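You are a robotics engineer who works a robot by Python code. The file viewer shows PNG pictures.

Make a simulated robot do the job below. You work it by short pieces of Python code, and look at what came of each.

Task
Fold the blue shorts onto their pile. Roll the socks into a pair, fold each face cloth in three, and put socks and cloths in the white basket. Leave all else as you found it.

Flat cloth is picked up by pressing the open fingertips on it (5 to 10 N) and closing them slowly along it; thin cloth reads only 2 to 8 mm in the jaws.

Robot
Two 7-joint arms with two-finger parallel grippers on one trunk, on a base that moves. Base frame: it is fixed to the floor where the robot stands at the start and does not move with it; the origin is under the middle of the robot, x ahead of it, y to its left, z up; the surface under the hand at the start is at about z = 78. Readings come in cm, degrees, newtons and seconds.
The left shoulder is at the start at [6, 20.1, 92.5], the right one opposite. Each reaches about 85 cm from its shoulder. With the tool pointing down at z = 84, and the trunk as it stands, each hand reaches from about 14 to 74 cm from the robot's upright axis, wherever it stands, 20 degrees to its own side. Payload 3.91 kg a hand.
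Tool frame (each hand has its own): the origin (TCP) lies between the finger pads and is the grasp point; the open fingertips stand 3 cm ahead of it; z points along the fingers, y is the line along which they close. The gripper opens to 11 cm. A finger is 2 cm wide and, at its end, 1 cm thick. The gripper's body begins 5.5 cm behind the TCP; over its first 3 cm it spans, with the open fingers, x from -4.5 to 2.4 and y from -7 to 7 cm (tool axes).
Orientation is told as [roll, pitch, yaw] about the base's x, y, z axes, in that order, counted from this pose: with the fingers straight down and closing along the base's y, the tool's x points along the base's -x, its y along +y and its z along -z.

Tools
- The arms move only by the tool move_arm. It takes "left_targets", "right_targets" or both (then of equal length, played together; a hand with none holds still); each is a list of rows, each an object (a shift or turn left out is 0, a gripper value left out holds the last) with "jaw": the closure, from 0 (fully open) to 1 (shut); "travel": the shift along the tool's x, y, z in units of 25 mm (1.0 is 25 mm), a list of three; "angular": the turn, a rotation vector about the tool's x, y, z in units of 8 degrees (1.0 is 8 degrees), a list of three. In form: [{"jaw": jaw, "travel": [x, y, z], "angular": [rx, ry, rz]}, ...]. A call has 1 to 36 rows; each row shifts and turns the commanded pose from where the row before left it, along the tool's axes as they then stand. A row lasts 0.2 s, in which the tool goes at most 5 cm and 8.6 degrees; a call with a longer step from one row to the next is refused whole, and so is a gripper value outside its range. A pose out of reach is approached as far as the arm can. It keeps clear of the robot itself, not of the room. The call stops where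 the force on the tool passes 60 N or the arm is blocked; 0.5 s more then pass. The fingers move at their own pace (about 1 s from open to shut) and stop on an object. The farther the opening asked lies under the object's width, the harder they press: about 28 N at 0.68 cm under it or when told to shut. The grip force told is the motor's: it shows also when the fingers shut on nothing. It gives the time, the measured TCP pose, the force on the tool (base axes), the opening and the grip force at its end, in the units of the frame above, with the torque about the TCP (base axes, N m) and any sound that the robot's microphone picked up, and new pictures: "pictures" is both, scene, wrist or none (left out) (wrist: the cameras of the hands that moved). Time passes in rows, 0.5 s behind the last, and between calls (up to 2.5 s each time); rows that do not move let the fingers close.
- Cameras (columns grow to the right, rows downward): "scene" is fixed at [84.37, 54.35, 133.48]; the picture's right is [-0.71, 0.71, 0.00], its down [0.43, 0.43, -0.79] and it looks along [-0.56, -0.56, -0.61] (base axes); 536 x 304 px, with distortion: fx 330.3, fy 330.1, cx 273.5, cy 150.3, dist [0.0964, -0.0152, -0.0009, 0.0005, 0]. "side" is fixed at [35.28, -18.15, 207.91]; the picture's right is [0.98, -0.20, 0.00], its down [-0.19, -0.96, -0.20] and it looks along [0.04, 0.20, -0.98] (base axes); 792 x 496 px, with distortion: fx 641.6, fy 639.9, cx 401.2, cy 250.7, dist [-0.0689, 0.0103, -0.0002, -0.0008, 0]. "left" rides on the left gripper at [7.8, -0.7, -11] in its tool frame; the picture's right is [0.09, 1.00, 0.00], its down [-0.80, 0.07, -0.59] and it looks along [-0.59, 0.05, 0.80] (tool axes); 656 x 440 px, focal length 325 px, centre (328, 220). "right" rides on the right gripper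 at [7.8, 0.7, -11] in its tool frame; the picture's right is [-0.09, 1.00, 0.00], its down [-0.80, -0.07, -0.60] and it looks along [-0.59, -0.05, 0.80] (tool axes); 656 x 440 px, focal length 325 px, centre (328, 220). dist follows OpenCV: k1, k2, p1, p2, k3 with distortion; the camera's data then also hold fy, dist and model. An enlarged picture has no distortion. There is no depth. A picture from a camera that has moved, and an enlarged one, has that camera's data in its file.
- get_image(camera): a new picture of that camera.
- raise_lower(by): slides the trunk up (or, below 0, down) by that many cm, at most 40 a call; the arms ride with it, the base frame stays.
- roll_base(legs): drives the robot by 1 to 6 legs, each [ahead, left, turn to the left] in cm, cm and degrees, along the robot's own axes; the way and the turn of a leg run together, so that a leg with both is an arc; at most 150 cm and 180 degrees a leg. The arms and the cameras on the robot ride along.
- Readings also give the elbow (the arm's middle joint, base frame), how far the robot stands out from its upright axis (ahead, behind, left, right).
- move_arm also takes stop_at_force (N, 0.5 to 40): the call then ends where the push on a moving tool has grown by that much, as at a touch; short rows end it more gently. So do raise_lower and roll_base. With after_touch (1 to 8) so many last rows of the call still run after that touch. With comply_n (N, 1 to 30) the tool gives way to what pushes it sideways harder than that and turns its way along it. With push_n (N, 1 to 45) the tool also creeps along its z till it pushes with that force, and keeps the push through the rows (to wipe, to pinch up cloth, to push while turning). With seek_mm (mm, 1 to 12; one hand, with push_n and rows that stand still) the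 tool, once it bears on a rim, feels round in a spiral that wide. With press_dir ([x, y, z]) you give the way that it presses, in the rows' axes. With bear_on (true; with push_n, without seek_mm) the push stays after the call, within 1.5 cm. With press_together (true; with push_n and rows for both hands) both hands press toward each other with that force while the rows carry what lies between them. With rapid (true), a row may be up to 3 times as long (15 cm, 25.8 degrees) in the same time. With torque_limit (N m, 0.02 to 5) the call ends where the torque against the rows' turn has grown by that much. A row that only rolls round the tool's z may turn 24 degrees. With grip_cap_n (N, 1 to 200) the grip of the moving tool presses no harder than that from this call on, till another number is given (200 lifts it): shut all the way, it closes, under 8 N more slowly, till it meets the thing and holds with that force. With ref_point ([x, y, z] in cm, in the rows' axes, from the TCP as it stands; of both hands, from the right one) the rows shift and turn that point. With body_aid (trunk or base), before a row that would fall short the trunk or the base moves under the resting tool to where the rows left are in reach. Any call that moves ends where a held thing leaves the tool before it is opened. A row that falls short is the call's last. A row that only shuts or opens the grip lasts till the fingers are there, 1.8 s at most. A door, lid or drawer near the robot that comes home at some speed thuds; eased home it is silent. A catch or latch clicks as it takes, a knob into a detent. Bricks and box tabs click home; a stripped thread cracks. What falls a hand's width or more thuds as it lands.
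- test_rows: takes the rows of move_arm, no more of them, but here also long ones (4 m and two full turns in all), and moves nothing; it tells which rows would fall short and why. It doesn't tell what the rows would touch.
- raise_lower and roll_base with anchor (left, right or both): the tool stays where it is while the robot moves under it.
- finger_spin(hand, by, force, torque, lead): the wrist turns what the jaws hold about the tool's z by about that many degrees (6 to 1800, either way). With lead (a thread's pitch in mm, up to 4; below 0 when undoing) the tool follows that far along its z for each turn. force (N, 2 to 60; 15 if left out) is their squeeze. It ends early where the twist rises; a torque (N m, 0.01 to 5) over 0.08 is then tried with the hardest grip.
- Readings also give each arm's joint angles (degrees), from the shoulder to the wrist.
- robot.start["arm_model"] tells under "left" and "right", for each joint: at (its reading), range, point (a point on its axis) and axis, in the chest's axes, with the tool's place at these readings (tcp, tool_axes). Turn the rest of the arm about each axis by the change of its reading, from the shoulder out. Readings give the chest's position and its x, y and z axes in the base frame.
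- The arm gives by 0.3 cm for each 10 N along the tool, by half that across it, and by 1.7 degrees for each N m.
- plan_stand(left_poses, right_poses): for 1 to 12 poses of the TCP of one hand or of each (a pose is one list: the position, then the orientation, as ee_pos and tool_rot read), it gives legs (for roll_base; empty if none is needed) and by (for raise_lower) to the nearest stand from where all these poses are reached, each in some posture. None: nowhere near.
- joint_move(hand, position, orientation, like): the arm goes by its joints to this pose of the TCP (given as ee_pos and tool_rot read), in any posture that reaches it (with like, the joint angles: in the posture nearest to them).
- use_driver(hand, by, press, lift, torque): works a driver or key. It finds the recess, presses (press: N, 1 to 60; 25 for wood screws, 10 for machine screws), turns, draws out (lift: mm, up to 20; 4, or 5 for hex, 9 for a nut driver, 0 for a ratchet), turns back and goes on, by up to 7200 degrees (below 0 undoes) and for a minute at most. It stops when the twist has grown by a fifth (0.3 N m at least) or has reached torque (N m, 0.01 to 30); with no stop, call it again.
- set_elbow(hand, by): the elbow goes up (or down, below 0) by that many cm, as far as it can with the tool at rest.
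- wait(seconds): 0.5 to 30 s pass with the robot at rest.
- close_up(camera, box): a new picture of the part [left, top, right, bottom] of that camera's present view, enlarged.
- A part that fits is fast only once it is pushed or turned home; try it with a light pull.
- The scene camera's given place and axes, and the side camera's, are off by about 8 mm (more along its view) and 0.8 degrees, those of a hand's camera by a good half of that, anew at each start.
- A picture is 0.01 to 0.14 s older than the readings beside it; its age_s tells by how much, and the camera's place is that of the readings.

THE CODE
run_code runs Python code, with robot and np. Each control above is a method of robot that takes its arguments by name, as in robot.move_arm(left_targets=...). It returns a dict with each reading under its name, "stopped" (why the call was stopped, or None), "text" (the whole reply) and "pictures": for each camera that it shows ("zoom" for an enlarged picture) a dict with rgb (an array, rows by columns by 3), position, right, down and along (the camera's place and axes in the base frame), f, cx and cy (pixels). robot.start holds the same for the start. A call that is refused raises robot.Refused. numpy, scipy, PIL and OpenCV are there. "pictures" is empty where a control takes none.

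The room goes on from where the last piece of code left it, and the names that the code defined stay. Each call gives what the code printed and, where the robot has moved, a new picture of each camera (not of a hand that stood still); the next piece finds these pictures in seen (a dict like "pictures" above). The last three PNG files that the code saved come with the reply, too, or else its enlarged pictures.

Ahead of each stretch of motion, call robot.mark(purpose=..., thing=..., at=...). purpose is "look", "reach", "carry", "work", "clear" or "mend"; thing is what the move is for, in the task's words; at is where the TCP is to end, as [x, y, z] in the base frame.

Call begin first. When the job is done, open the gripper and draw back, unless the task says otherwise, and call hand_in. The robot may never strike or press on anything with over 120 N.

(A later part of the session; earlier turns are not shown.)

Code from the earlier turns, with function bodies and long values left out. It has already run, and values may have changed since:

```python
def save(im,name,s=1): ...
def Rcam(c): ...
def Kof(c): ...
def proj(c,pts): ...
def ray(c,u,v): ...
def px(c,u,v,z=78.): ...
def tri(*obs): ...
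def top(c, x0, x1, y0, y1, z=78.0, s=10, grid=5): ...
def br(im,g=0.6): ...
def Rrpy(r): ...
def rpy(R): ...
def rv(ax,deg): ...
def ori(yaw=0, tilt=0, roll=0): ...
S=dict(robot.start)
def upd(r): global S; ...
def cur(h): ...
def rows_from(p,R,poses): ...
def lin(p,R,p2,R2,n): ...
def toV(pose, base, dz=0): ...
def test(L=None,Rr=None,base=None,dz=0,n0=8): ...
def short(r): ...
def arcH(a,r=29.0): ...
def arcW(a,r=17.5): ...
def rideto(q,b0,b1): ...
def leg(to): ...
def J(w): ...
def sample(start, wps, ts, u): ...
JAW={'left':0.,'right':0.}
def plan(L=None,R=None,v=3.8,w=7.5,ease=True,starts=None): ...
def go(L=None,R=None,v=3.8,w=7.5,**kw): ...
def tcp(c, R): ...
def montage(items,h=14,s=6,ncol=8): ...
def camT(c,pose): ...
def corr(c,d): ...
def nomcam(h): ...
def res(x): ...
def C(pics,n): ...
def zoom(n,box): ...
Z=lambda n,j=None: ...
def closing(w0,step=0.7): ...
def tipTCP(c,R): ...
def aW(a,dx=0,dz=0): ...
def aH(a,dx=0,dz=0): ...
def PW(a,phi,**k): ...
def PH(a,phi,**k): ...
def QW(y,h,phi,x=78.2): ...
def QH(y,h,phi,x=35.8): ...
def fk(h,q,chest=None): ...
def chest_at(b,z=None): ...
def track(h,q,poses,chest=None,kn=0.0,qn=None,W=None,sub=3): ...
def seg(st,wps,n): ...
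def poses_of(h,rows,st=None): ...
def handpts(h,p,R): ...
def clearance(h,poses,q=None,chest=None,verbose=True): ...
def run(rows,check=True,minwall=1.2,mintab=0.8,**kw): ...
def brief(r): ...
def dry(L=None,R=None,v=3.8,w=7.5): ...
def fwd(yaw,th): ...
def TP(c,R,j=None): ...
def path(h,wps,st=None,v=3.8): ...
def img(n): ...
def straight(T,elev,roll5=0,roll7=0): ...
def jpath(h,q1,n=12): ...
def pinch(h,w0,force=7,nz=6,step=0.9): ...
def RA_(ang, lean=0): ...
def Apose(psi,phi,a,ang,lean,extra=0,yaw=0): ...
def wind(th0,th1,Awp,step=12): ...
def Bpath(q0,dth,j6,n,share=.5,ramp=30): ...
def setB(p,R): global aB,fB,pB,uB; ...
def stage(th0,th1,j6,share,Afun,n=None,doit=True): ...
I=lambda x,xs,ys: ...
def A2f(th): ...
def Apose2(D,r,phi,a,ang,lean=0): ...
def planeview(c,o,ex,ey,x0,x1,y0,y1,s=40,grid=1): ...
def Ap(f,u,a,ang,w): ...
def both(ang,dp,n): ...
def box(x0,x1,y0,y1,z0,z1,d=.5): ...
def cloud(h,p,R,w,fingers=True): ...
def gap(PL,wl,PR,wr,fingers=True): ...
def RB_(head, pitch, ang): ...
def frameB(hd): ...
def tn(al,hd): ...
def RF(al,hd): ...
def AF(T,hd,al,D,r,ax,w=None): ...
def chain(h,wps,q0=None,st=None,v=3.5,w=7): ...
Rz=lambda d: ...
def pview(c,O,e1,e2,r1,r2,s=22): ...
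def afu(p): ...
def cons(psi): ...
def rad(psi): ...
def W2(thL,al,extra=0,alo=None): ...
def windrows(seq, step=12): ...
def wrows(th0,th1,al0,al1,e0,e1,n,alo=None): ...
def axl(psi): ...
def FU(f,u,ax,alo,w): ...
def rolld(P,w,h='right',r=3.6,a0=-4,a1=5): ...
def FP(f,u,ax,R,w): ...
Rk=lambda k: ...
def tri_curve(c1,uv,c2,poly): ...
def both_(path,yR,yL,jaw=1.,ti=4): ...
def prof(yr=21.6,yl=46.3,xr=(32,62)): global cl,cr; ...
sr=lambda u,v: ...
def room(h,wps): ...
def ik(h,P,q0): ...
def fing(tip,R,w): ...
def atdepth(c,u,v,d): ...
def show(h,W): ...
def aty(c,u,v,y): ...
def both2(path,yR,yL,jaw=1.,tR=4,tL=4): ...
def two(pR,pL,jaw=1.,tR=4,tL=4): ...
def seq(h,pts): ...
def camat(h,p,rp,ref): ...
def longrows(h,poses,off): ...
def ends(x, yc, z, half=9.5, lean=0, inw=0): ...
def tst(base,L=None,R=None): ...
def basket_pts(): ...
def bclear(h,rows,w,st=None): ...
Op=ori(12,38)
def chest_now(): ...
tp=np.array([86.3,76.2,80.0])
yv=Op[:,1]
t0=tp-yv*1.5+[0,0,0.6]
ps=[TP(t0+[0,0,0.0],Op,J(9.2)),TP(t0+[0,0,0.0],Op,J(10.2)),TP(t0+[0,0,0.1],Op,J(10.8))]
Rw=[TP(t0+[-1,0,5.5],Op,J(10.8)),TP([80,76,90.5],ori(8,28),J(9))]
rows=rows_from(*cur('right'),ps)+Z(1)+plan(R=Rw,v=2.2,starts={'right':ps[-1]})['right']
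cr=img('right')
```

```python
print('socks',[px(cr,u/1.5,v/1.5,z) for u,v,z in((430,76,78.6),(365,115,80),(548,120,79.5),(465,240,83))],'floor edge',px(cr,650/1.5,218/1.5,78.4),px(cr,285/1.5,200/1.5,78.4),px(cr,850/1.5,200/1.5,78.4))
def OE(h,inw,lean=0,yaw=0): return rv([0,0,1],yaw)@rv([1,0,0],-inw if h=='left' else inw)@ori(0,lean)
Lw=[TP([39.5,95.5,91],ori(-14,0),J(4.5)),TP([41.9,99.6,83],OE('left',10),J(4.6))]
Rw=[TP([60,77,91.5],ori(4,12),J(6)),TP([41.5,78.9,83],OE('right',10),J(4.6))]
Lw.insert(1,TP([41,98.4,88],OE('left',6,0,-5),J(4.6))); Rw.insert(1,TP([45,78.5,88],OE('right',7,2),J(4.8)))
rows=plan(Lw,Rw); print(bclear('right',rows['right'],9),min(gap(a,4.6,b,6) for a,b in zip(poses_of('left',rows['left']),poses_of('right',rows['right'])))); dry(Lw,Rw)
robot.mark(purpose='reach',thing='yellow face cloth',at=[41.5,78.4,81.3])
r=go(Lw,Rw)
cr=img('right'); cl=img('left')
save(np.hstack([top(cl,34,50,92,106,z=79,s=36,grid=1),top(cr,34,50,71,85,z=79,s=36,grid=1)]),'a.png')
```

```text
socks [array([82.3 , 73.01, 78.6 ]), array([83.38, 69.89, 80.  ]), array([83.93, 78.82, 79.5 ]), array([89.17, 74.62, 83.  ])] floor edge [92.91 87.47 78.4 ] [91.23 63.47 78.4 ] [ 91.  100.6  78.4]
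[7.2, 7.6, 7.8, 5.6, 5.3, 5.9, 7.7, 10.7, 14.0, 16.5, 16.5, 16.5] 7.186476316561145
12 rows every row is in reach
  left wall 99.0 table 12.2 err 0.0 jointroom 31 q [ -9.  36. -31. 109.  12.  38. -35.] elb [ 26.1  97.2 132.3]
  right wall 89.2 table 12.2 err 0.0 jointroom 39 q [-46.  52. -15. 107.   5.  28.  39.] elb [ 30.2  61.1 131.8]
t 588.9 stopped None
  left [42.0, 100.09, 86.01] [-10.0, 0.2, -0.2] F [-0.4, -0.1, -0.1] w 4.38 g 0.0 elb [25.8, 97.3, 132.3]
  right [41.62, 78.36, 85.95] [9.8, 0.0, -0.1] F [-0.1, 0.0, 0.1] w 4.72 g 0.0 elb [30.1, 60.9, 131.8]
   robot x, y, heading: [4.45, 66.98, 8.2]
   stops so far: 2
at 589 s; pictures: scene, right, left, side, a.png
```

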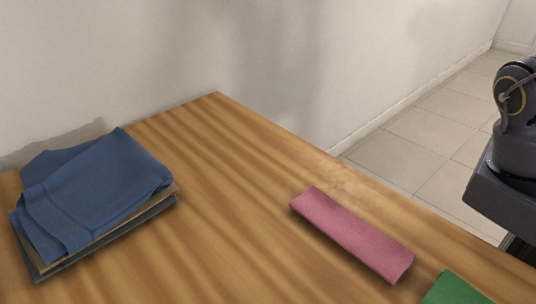

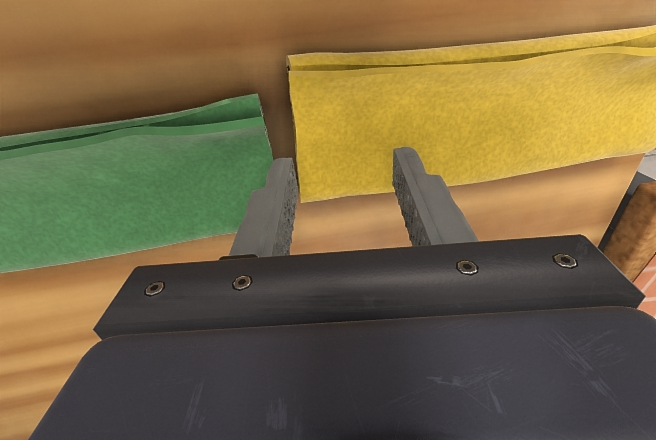

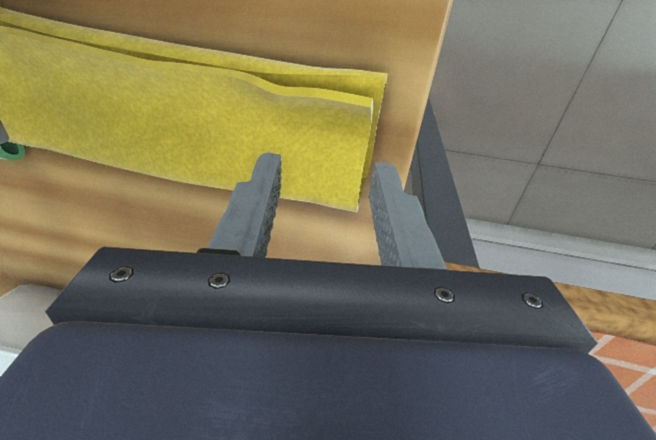

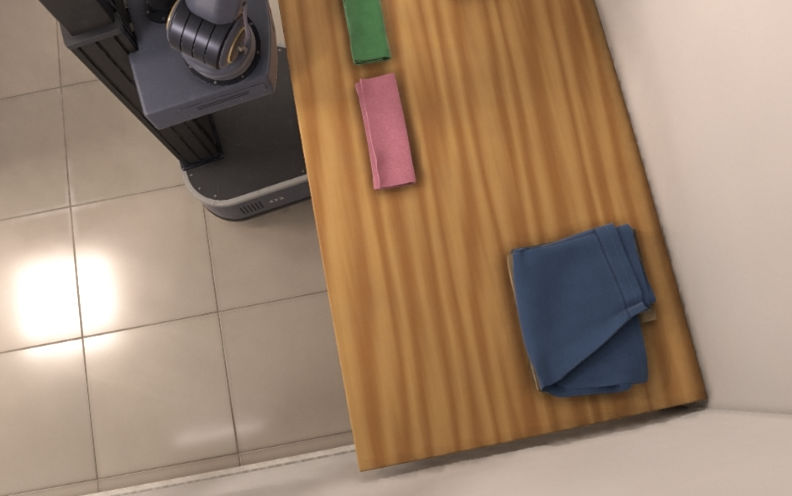

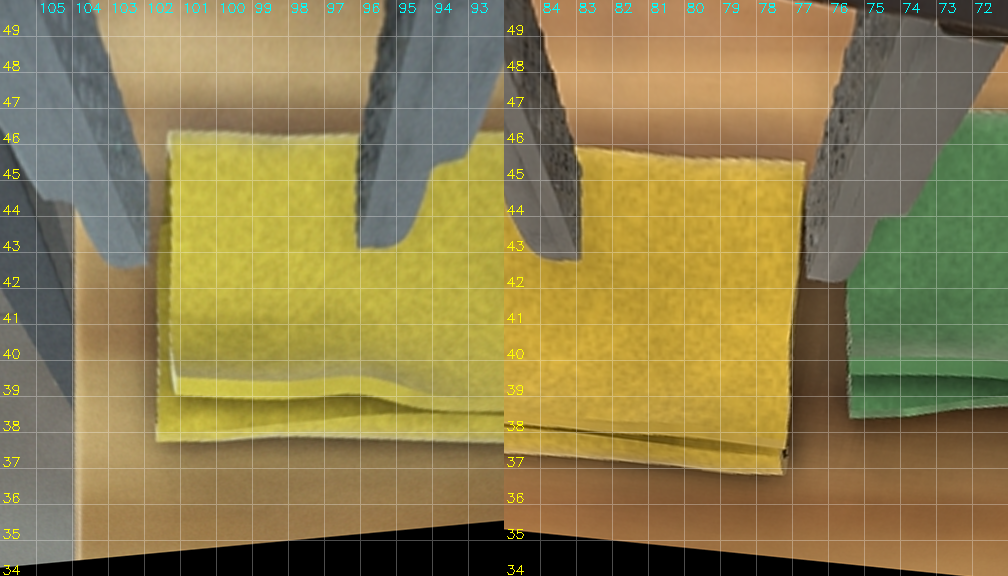

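```python
def pinch_ends(xL,yL_out,xR,yR_out,yaw=0,z=78.5):
    wl,wr=S['left_width'],S['right_width']
    out={}
    st=[(4.0,11.3),(3.4,13),(2.8,15.5),(2.3,17.5)]
    for h,x,yo,w0,sg in(('left',xL,yL_out,wl,1),('right',xR,yR_out,wr,-1)):
        c10=np.cos(np.radians(10)); yin=yo-sg*w0*c10
        P0=TP([x,yin+sg*w0/2*c10,z+0.35],OE(h,10),JAW[h])
        ps=[TP([x,yin+sg*w/2*np.cos(np.radians(t)),z+0.35],OE(h,t),J(w)) for w,t in st]
        out[h]=(P0,Z(4)+rows_from(P0[0],P0[1],ps)+Z(2,1.0))
    return out
pe=pinch_ends(42.0,101.85,41.3,76.65)
r=go([pe['left'][0]],[pe['right'][0]],v=2)
if not r['stopped']:
    r=run({h:pe[h][1] for h in pe},push_n=7)
zl=zoom('left',[200,70,460,270]); zr=zoom('right',[210,70,470,270])
save(np.hstack([br(zr,0.8),br(zl,0.8)]),'a.png')
```

```text
t 590.6 stopped None
  left [41.94, 100.16, 81.84] [-10.1, -0.4, 0.3] F [-0.5, -0.1, 1.1] w 4.41 g 0.3 elb [28.3, 98.6, 129.9]
  right [41.29, 78.47, 81.74] [10.2, -0.2, 0.4] F [-0.3, 0.3, 1.4] w 4.44 g 0.3 elb [32.1, 62.7, 129.4]
   robot x, y, heading: [4.45, 66.98, 8.2]
   stops so far: 2
t 593.5 stopped None
  left [41.99, 99.32, 81.54] [-18.1, -0.1, 0.0] F [-1.6, -1.9, 8.3] w 1.19 g 26.7 elb [28.0, 101.4, 128.8]
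  right [41.28, 79.57, 81.61] [18.2, -0.1, 0.3] F [-0.9, 4.0, 8.7] w 1.4 g 28.1 elb [35.0, 59.7, 128.6]
   robot x, y, heading: [4.44, 66.99, 8.2]
   stops so far: 2
at 594 s; pictures: scene, right, left, side, a.png
```

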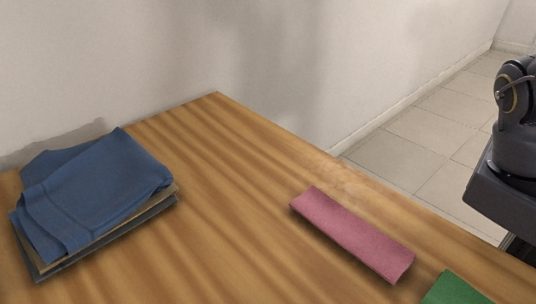

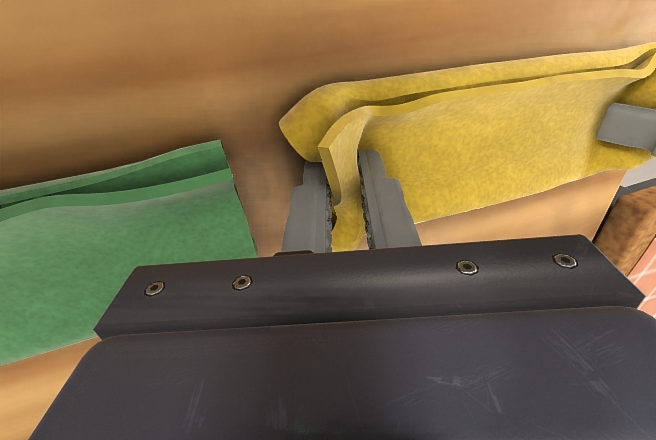

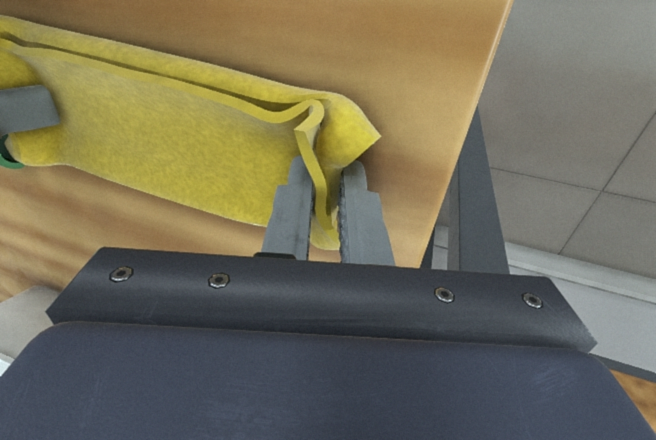

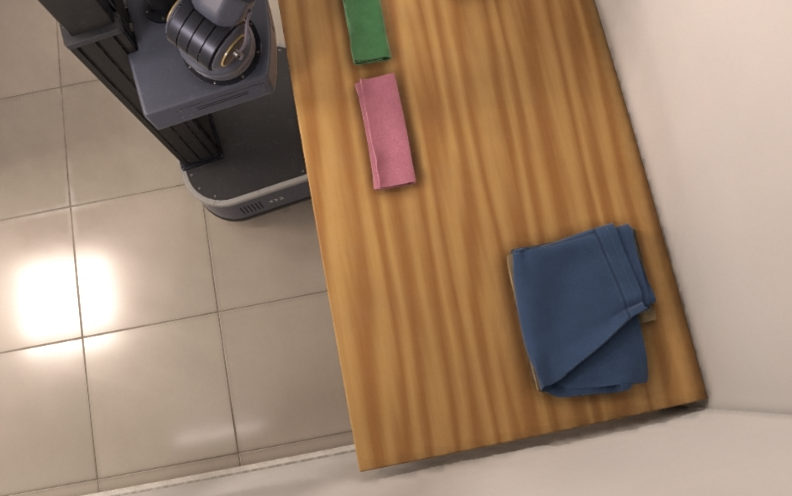

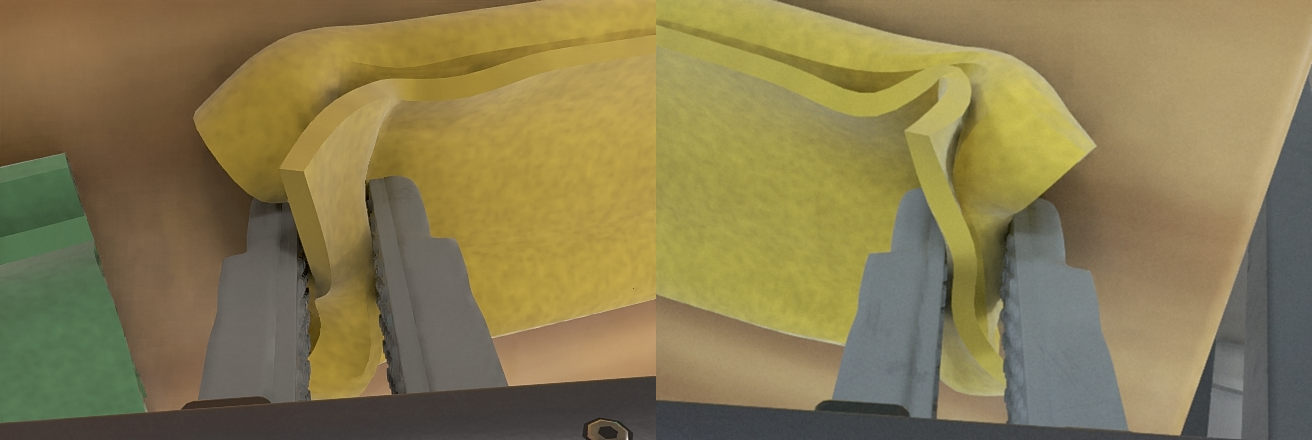

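```python
def tipof(h):
    p,R=cur(h); return p+3*R[:,2]
tl,tr=tipof('left'),tipof('right'); print(tl,tr)
robot.mark(purpose='carry',thing='yellow face cloth',at=[76,74.3,82.6])
Lw=[TP([tl[0],tl[1],81],OE('left',16),1.),TP([tl[0]+0.7,tl[1]-0.3,86],OE('left',11),1.)]
Rw=[TP([tr[0],tr[1],81],OE('right',16),1.),TP([tr[0]+1.0,tr[1]-0.3,86],OE('right',11),1.)]
r=go(Lw,Rw,v=1.8)
```

```text
[41.99497689 98.38797071 78.68845715] [41.28006785 80.50701796 78.76008819]
t 595.2 stopped None
  left [42.63, 98.5, 88.62] [-11.0, -0.2, 0.0] F [-0.6, -3.1, -0.1] w 1.05 g 22.3 elb [24.1, 97.0, 133.6]
  right [42.23, 79.65, 88.63] [10.8, 0.1, -0.1] F [-0.3, 3.1, 0.0] w 1.26 g 24.1 elb [29.3, 60.1, 132.7]
   robot x, y, heading: [4.45, 66.98, 8.2]
   stops so far: 2
at 595 s; pictures: scene, right, left, side
```

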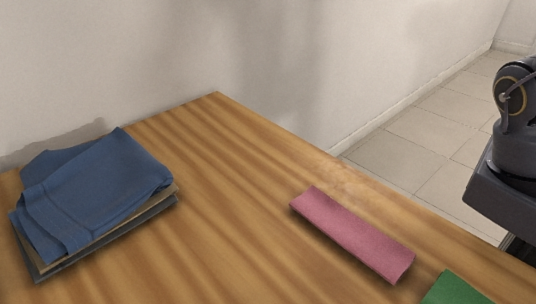

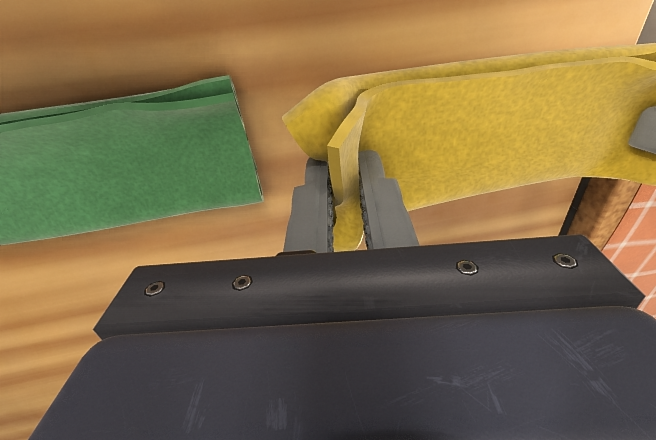

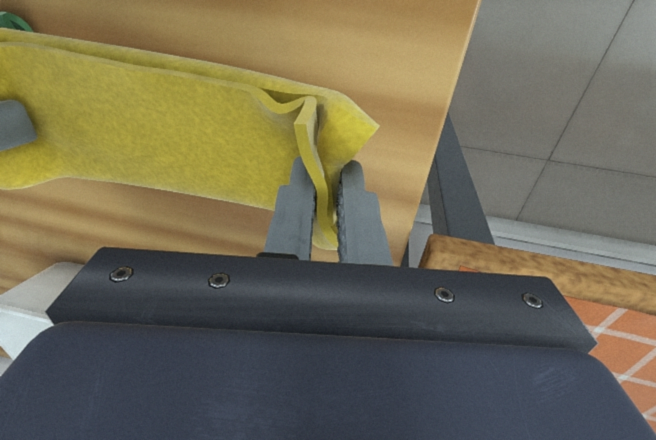

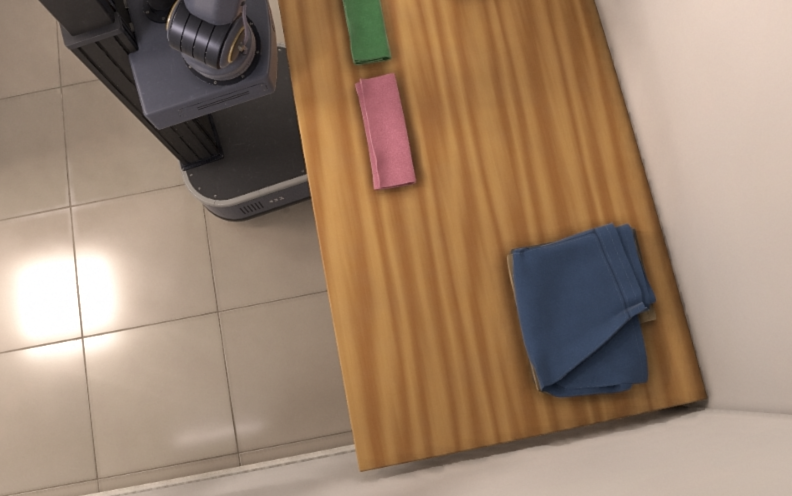

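```python
def carry(pts,half,jaw=1.):
    L=[TP([x,yc+half,z],OE('left',t,ln),jaw) for x,yc,z,t,ln in pts]
    R=[TP([x,yc-half,z],OE('right',t,ln),jaw) for x,yc,z,t,ln in pts]
    return L,R
def chk(Lw,Rw,w=1.2,**kw):
    rows=plan(Lw,Rw,**kw)
    print('L',min(bclear('left',rows['left'],w)),'R',min(bclear('right',rows['right'],w)),'gap',round(min(gap(a,w,b,w) for a,b in zip(poses_of('left',rows['left']),poses_of('right',rows['right']))),1))
    dry(Lw,Rw,**kw)
Lw,Rw=carry([(50,87.5,90.5,8,4),(63,84.8,91.5,6,11),(74.5,83.3,88.5,5,17),(77.2,83.1,83.5,5,18),(77.3,83.1,79.8,5,18)],8.55)
chk(Lw,Rw,v=2.8)
```

```text
L 2.4 R 2.2 gap 4.4
17 rows every row is in reach
  left wall 99.0 table 8.5 err 0.0 jointroom 28 q [ -8.  81. -25.  30.  13.  54. -10.] elb [ 40.7  90.3 112.1]
  right wall 88.3 table 8.5 err 0.0 jointroom 33 q [-19.  82. -20.  35.  -2.  50.  26.] elb [ 43.4  61.2 113.5]
at 595 s; pictures: scene, side
```

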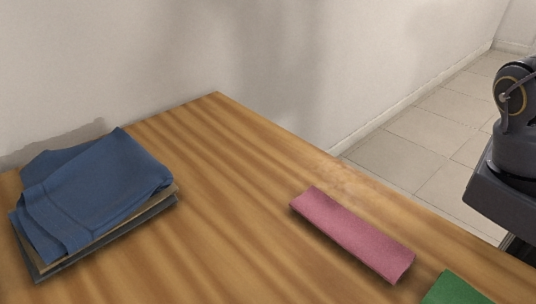

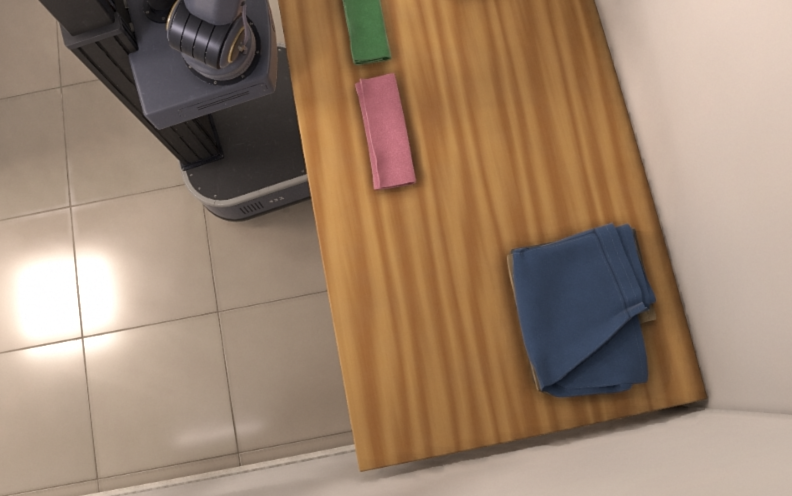

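```python
r=go(Lw,Rw,v=2.8)
```

```text
t 599.0 stopped None
  left [76.54, 92.12, 82.85] [-5.2, -18.2, 1.5] F [0.6, -1.6, 2.2] w 1.01 g 22.0 elb [40.5, 90.4, 112.6]
  right [76.52, 74.14, 82.86] [5.1, -18.0, -1.5] F [-0.2, 1.8, 2.2] w 1.23 g 23.9 elb [43.2, 61.0, 114.1]
   robot x, y, heading: [4.45, 66.98, 8.2]
   stops so far: 2
at 599 s; pictures: scene, right, left, side
```

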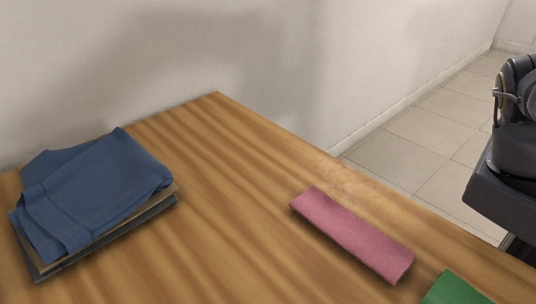

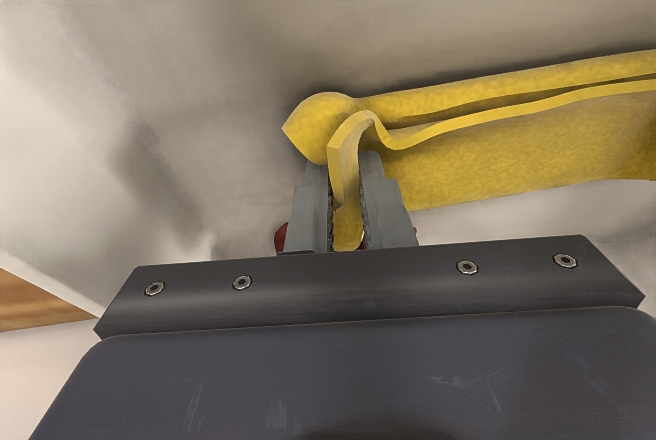

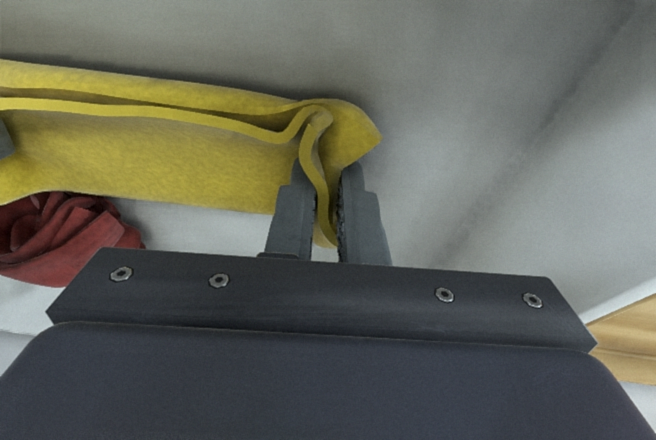

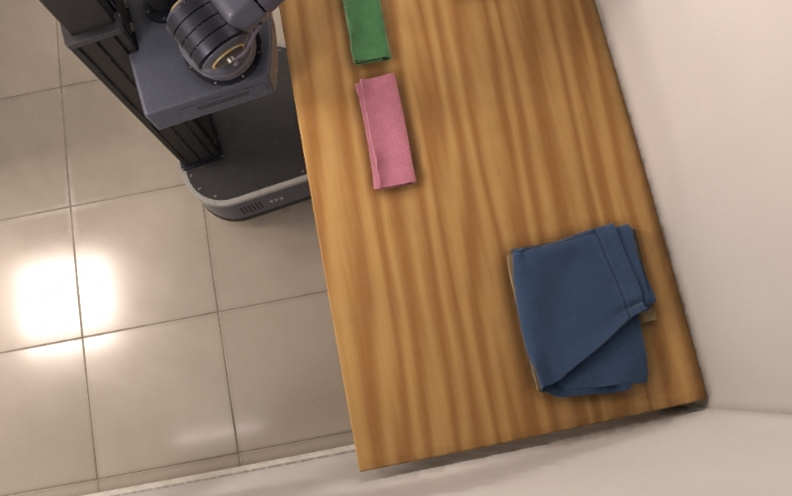

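```python
def release_ends(x,yc,z,half,ln,t=5,w0=1.1):
    L=[];R=[]
    for w,dz in((2.0,0.1),(2.9,0.3),(3.7,0.5),(4.5,0.7)):
        a,b=carry([(x,yc,z+dz,t,ln)],half+(w-w0)/2*0.9,J(w)); L+=a; R+=b
    return L,R
L1,R1=release_ends(77.3,83.1,79.85,8.55,18)
Lw,Rw=carry([(76.8,83.1,83.5,5,17),(73,82.5,89,5,14)],10.1,J(4.5))
rows=plan(Lw,Rw,v=2.4,starts={'left':L1[-1],'right':R1[-1]})
RL=rows_from(*cur('left'),L1)+Z(1)+rows['left']; RR=rows_from(*cur('right'),R1)+Z(1)+rows['right']
print(bclear('left',RL,4.5),bclear('right',RR,4.5))
robot.mark(purpose='clear',thing='yellow face cloth',at=[72.3,72.1,92])
if min(bclear('left',RL,4.5)+bclear('right',RR,4.5))>1.0:
    r=run({'left':RL,'right':RR})
    cr=img('right'); cl=img('left')
    save(np.hstack([top(cl,62,94,64,103,z=79.6,s=14,grid=4),top(cr,62,94,64,103,z=79.6,s=14,grid=4)]),'a.png')
```

```text
[2.1, 1.8, 1.7, 1.6, 1.6, 2.5, 4.3, 4.7, 5.2, 6.0, 6.4] [1.9, 1.6, 1.4, 1.4, 1.4, 2.4, 4.1, 4.3, 4.5, 4.9, 5.0]
t 602.4 stopped None
  left [72.24, 92.86, 91.65] [-4.5, -13.7, 1.3] F [0.4, 0.4, -0.4] w 4.51 g 0.1 elb [37.5, 90.4, 121.0]
  right [72.13, 72.2, 91.77] [5.0, -13.8, -1.5] F [-0.6, -0.6, -0.6] w 4.51 g 0.1 elb [40.1, 58.8, 122.9]
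   robot x, y, heading: [4.45, 66.98, 8.2]
   stops so far: 2
at 602 s; pictures: scene, right, left, side, a.png
```

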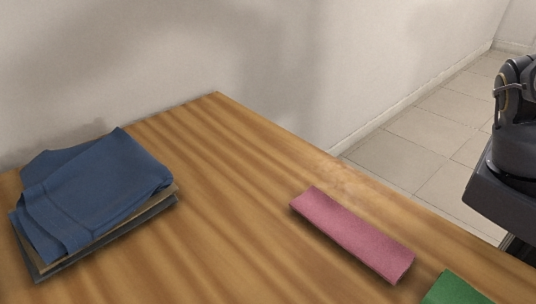

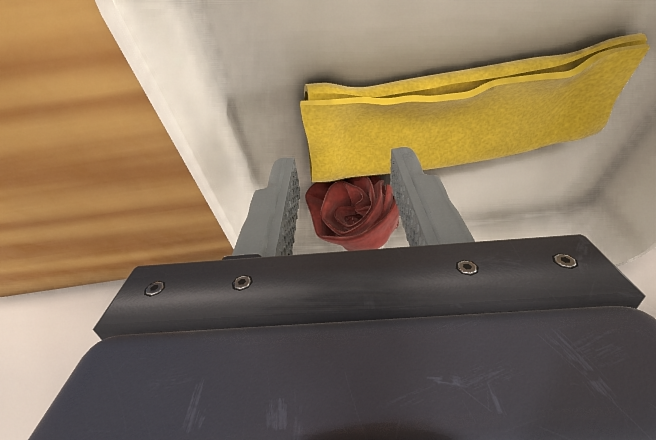

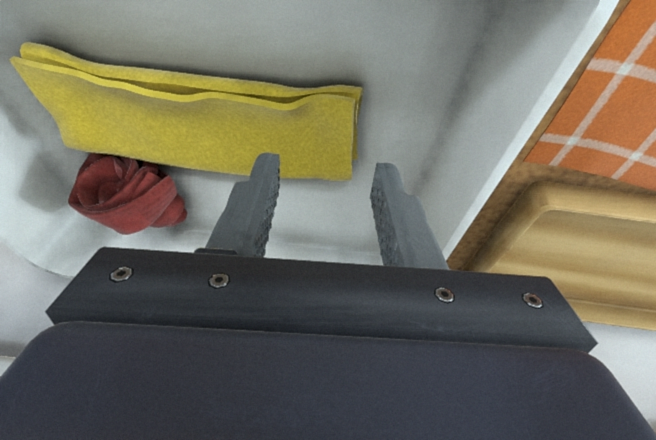

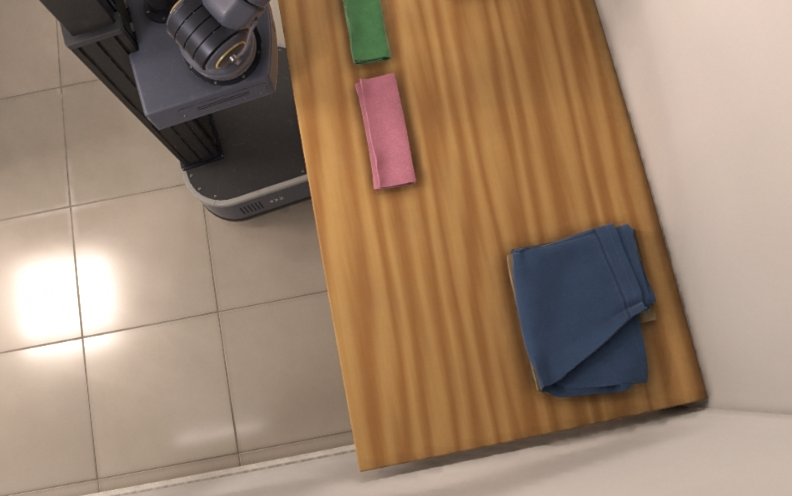

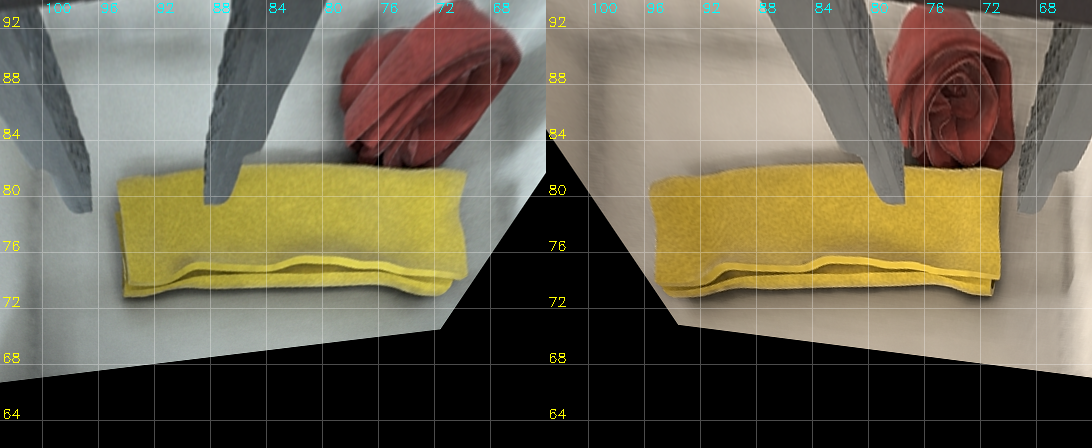

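```python
Lw,Rw=carry([(59,75,91,6,8),(46,66,88.5,9,2),(42.6,63.1,83,10,0)],10.4,J(4.5))
chk(Lw,Rw,4.5)
robot.mark(purpose='reach',thing='green face cloth',at=[42.6,52.2,81.4])
r=go(Lw,Rw)
cr=img('right'); cl=img('left')
save(np.hstack([top(cl,34,50,66,80,z=79,s=36,grid=1),top(cr,34,50,44,58,z=79,s=36,grid=1)]),'a.png')
```

```text
L 4.2 R 4.1 gap 7.6
12 rows every row is in reach
  left wall 99.0 table 12.2 err 0.0 jointroom 40 q [-41.  47. -21. 112.  14.  29.   4.] elb [ 27.4  83.5 132.7]
  right wall 72.0 table 12.2 err 0.0 jointroom 25 q [-10.  29. -19. 127.  -2.  23.   4.] elb [ 30.4  42.9 134.3]
t 605.9 stopped None
  left [42.66, 73.96, 86.02] [-10.1, -0.1, 0.2] F [-0.2, 0.1, -0.1] w 4.51 g 0.0 elb [26.9, 83.2, 132.8]
  right [42.71, 52.08, 85.81] [10.1, -0.2, 0.1] F [-0.4, -0.1, 0.1] w 4.51 g 0.1 elb [30.3, 42.6, 134.2]
   robot x, y, heading: [4.45, 66.98, 8.2]
   stops so far: 2
at 606 s; pictures: scene, right, left, side, a.png
```

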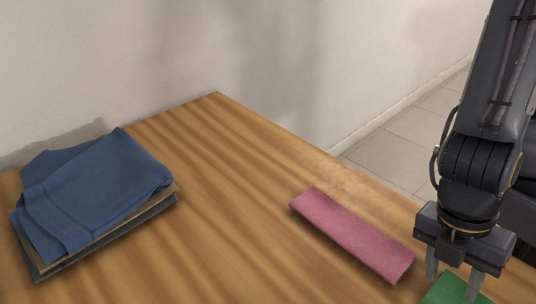

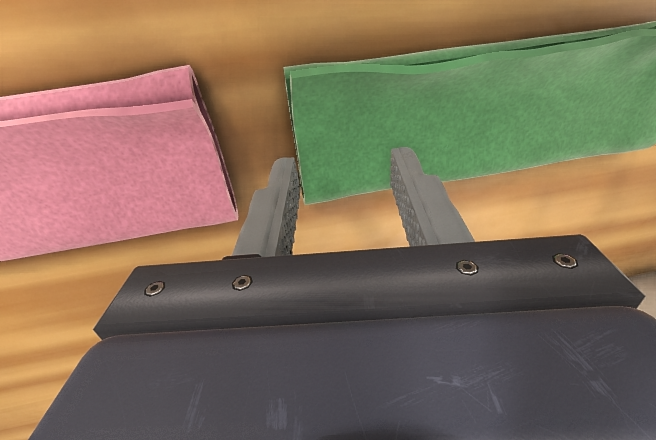

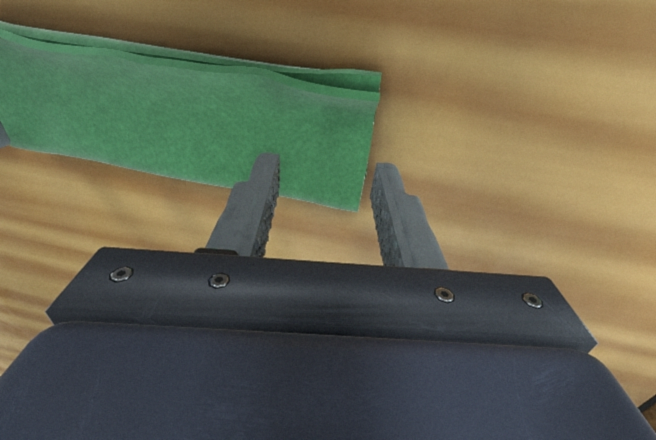

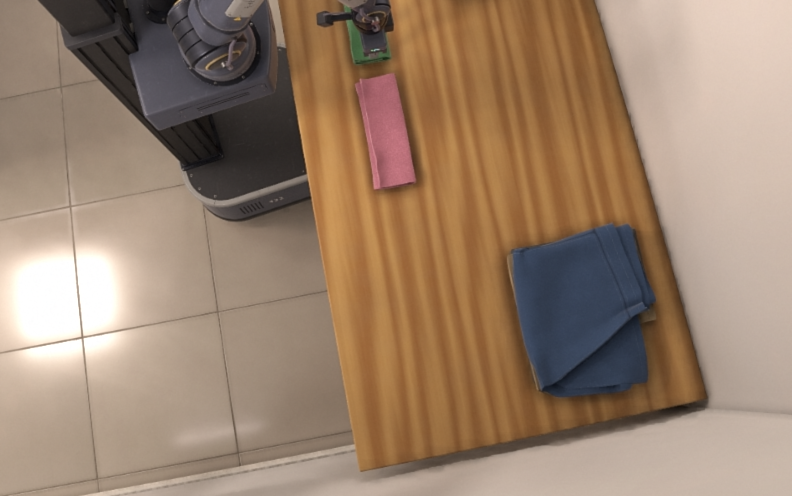

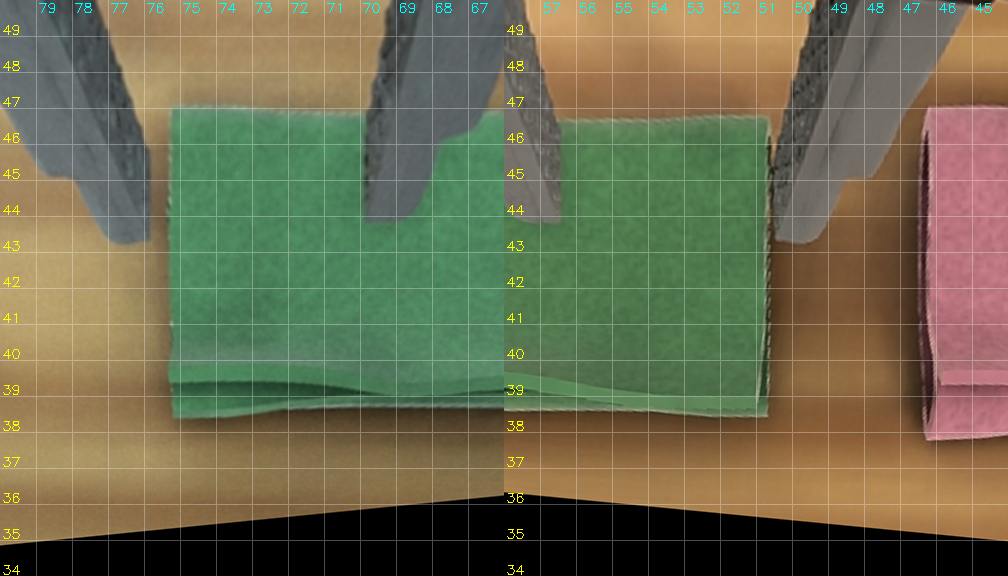

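```python
pe=pinch_ends(42.7,75.6,42.6,50.3)
r=go([pe['left'][0]],[pe['right'][0]],v=2)
if not r['stopped']:
    r=run({h:pe[h][1] for h in pe},push_n=7)
tl,tr=tipof('left'),tipof('right'); print(tl,tr)
if min(S['left_width'],S['right_width'])>0.8:
    robot.mark(purpose='carry',thing='green face cloth',at=[68.6,74.3,82.6])
    Lw=[TP([tl[0],tl[1]-0.1,81],OE('left',16),1.),TP([tl[0]+0.7,tl[1]+0.6,86],OE('left',11),1.)]
    Rw=[TP([tr[0],tr[1]+0.1,81],OE('right',16),1.),TP([tr[0]+0.8,tr[1]+1.0,86],OE('right',11),1.)]
    r=go(Lw,Rw,v=1.8)
```

```text
t 607.0 stopped None
  left [42.65, 73.96, 81.83] [-10.0, 0.1, 0.2] F [-0.9, -0.1, 0.9] w 4.55 g 0.5 elb [30.0, 82.7, 130.3]
  right [42.65, 52.01, 81.82] [9.8, 0.2, 0.1] F [0.1, 0.2, 1.0] w 4.55 g 0.5 elb [34.1, 43.2, 131.7]
   robot x, y, heading: [4.45, 66.98, 8.2]
   stops so far: 2
t 610.1 stopped None
  left [42.65, 72.89, 81.59] [-17.8, 0.1, -0.4] F [-1.1, -3.2, 7.3] w 1.19 g 26.4 elb [31.6, 87.1, 129.3]
  right [42.6, 52.97, 81.58] [18.1, 0.1, 0.2] F [-0.1, 4.6, 8.6] w 1.29 g 27.5 elb [34.3, 38.2, 130.0]
   robot x, y, heading: [4.45, 66.98, 8.2]
   stops so far: 2
[42.63861237 71.97297124 78.73361617] [42.59176975 53.90200624 78.72845715]
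t 611.6 stopped None
  left [43.27, 73.15, 88.61] [-11.2, -0.1, 0.0] F [-0.6, -3.1, -0.2] w 1.05 g 22.3 elb [25.6, 84.0, 133.8]
  right [43.39, 54.37, 88.63] [10.7, 0.0, -0.1] F [-0.1, 3.3, -0.3] w 1.12 g 25.3 elb [28.4, 42.9, 135.2]
   robot x, y, heading: [4.45, 66.98, 8.2]
   stops so far: 2
at 612 s; pictures: scene, right, left, side
```

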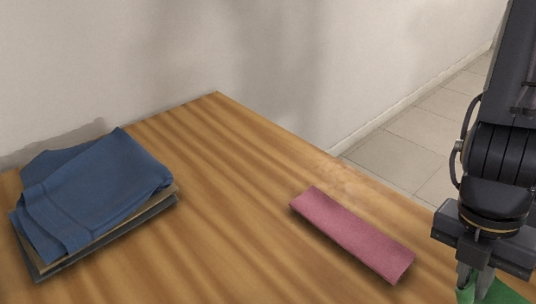

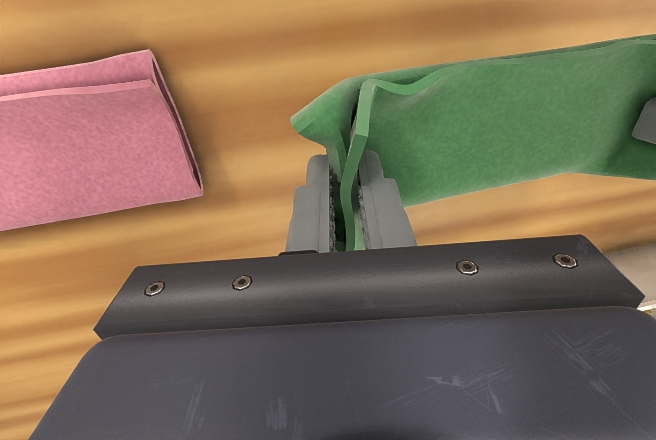

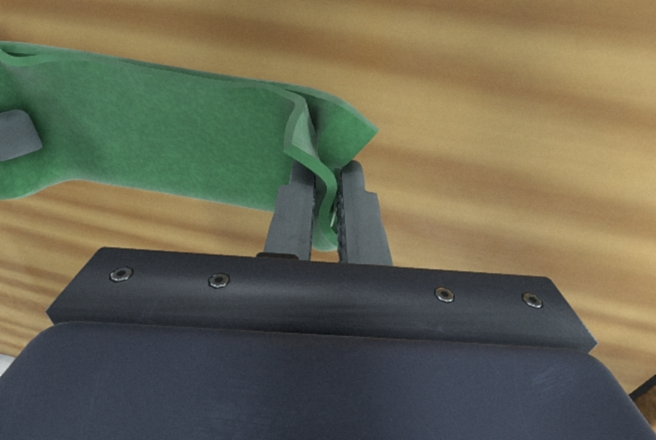

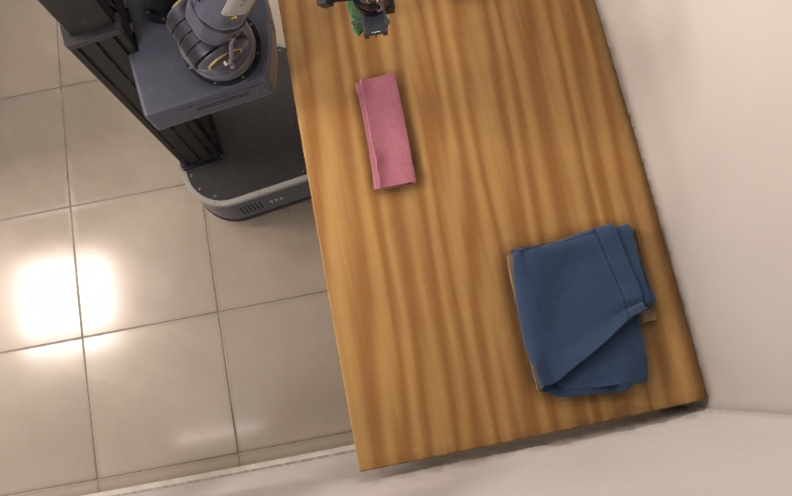

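```python
Lw,Rw=carry([(50,70,90.5,8,1),(61,79.5,91.3,6,2),(68.3,82.8,88,5,2),(68.9,83.1,83.5,5,2),(68.9,83.1,79.6,5,2)],8.5)
chk(Lw,Rw,v=2.8)
rows=plan(Lw,Rw,v=2.8)
if min(bclear('left',rows['left'],1.2)+bclear('right',rows['right'],1.2))>1.2: r=go(Lw,Rw,v=2.8)
```

```text
L 2.8 R 2.5 gap 4.5
17 rows every row is in reach
  left wall 99.0 table 9.4 err 0.0 jointroom 39 q [-10.  75. -25.  41.  10.  65.  -9.] elb [ 39.8  90.1 115.6]
  right wall 72.4 table 9.4 err 0.0 jointroom 29 q [-19.  77. -14.  45.  -3.  61.  25.] elb [ 42.9  59.8 116.4]
t 615.3 stopped None
  left [68.81, 92.26, 82.85] [-4.8, -1.7, 0.3] F [-0.5, -1.0, 4.0] w 1.01 g 21.4 elb [39.6, 90.4, 116.0]
  right [68.85, 74.41, 82.83] [5.1, -2.1, -0.3] F [-0.7, 0.8, 5.7] w 1.12 g 24.6 elb [42.8, 59.7, 116.9]
   robot x, y, heading: [4.44, 66.98, 8.2]
   stops so far: 2
at 615 s; pictures: scene, right, left, side
```

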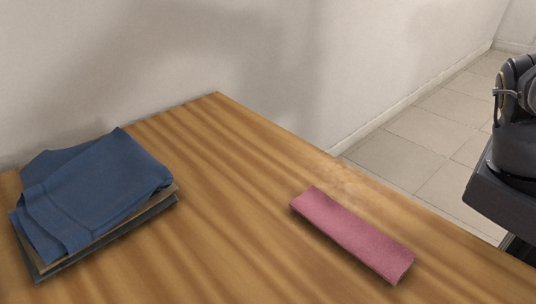

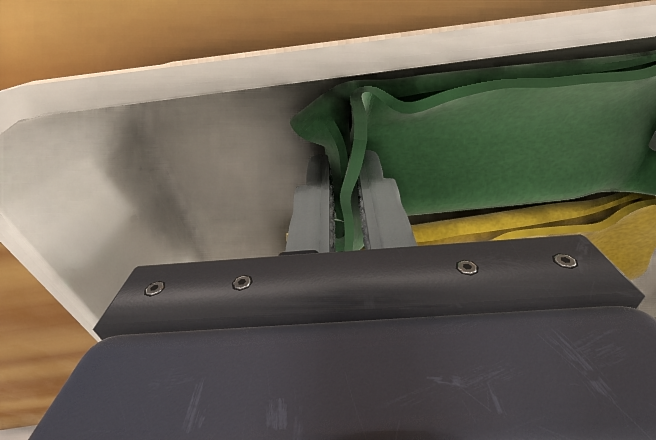

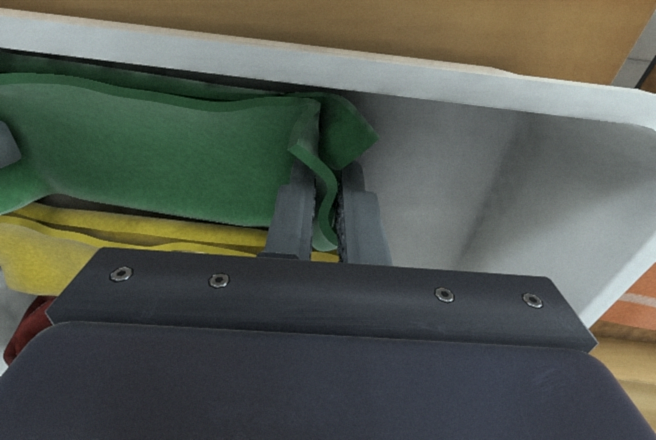

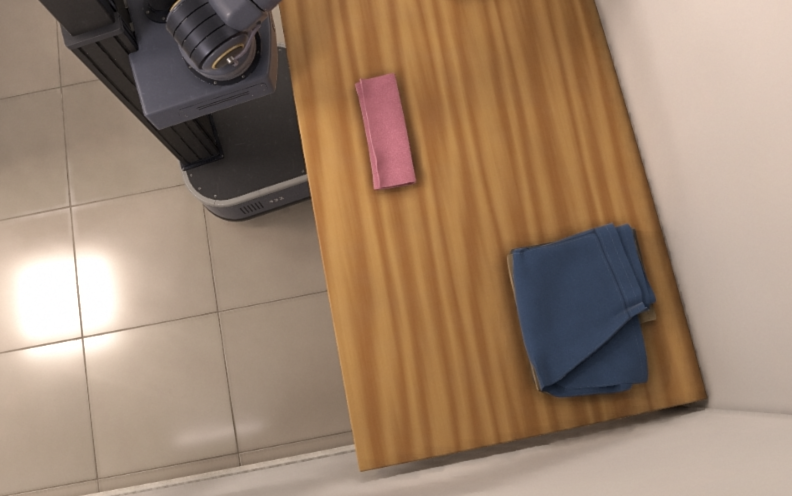

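```python
L1,R1=release_ends(68.9,83.2,79.85,8.55,2)
Lw,Rw=carry([(68.9,83.1,84,5,2),(67.5,82,90,5,2)],10.1,J(4.5))
rows=plan(Lw,Rw,v=2.4,starts={'left':L1[-1],'right':R1[-1]})
RL=rows_from(*cur('left'),L1)+Z(1)+rows['left']; RR=rows_from(*cur('right'),R1)+Z(1)+rows['right']
print(bclear('left',RL,4.5),bclear('right',RR,4.5))
robot.mark(purpose='clear',thing='green face cloth',at=[67.4,71.6,93])
if min(bclear('left',RL,4.5)+bclear('right',RR,4.5))>1.0:
    r=run({'left':RL,'right':RR})
    cr=img('right'); cl=img('left')
    save(np.hstack([top(cl,60,94,64,103,z=80,s=14,grid=4),top(cr,60,94,64,103,z=80,s=14,grid=4)]),'a.png')
```

```text
[2.5, 2.4, 2.4, 2.4, 2.4, 3.4, 4.4, 4.6, 4.5, 4.8, 5.1] [2.4, 2.3, 2.3, 2.4, 2.4, 3.4, 4.1, 4.3, 4.5, 4.8, 5.1]
t 618.5 stopped None
  left [67.29, 92.2, 92.83] [-4.8, -1.9, 0.2] F [-0.2, 0.3, -0.1] w 4.51 g 0.1 elb [36.6, 90.4, 122.6]
  right [67.37, 71.53, 92.61] [4.7, -1.9, -0.2] F [-0.2, -0.4, -0.2] w 4.48 g 0.1 elb [40.0, 57.0, 124.1]
   robot x, y, heading: [4.45, 66.98, 8.2]
   stops so far: 2
at 619 s; pictures: scene, right, left, side, a.png
```

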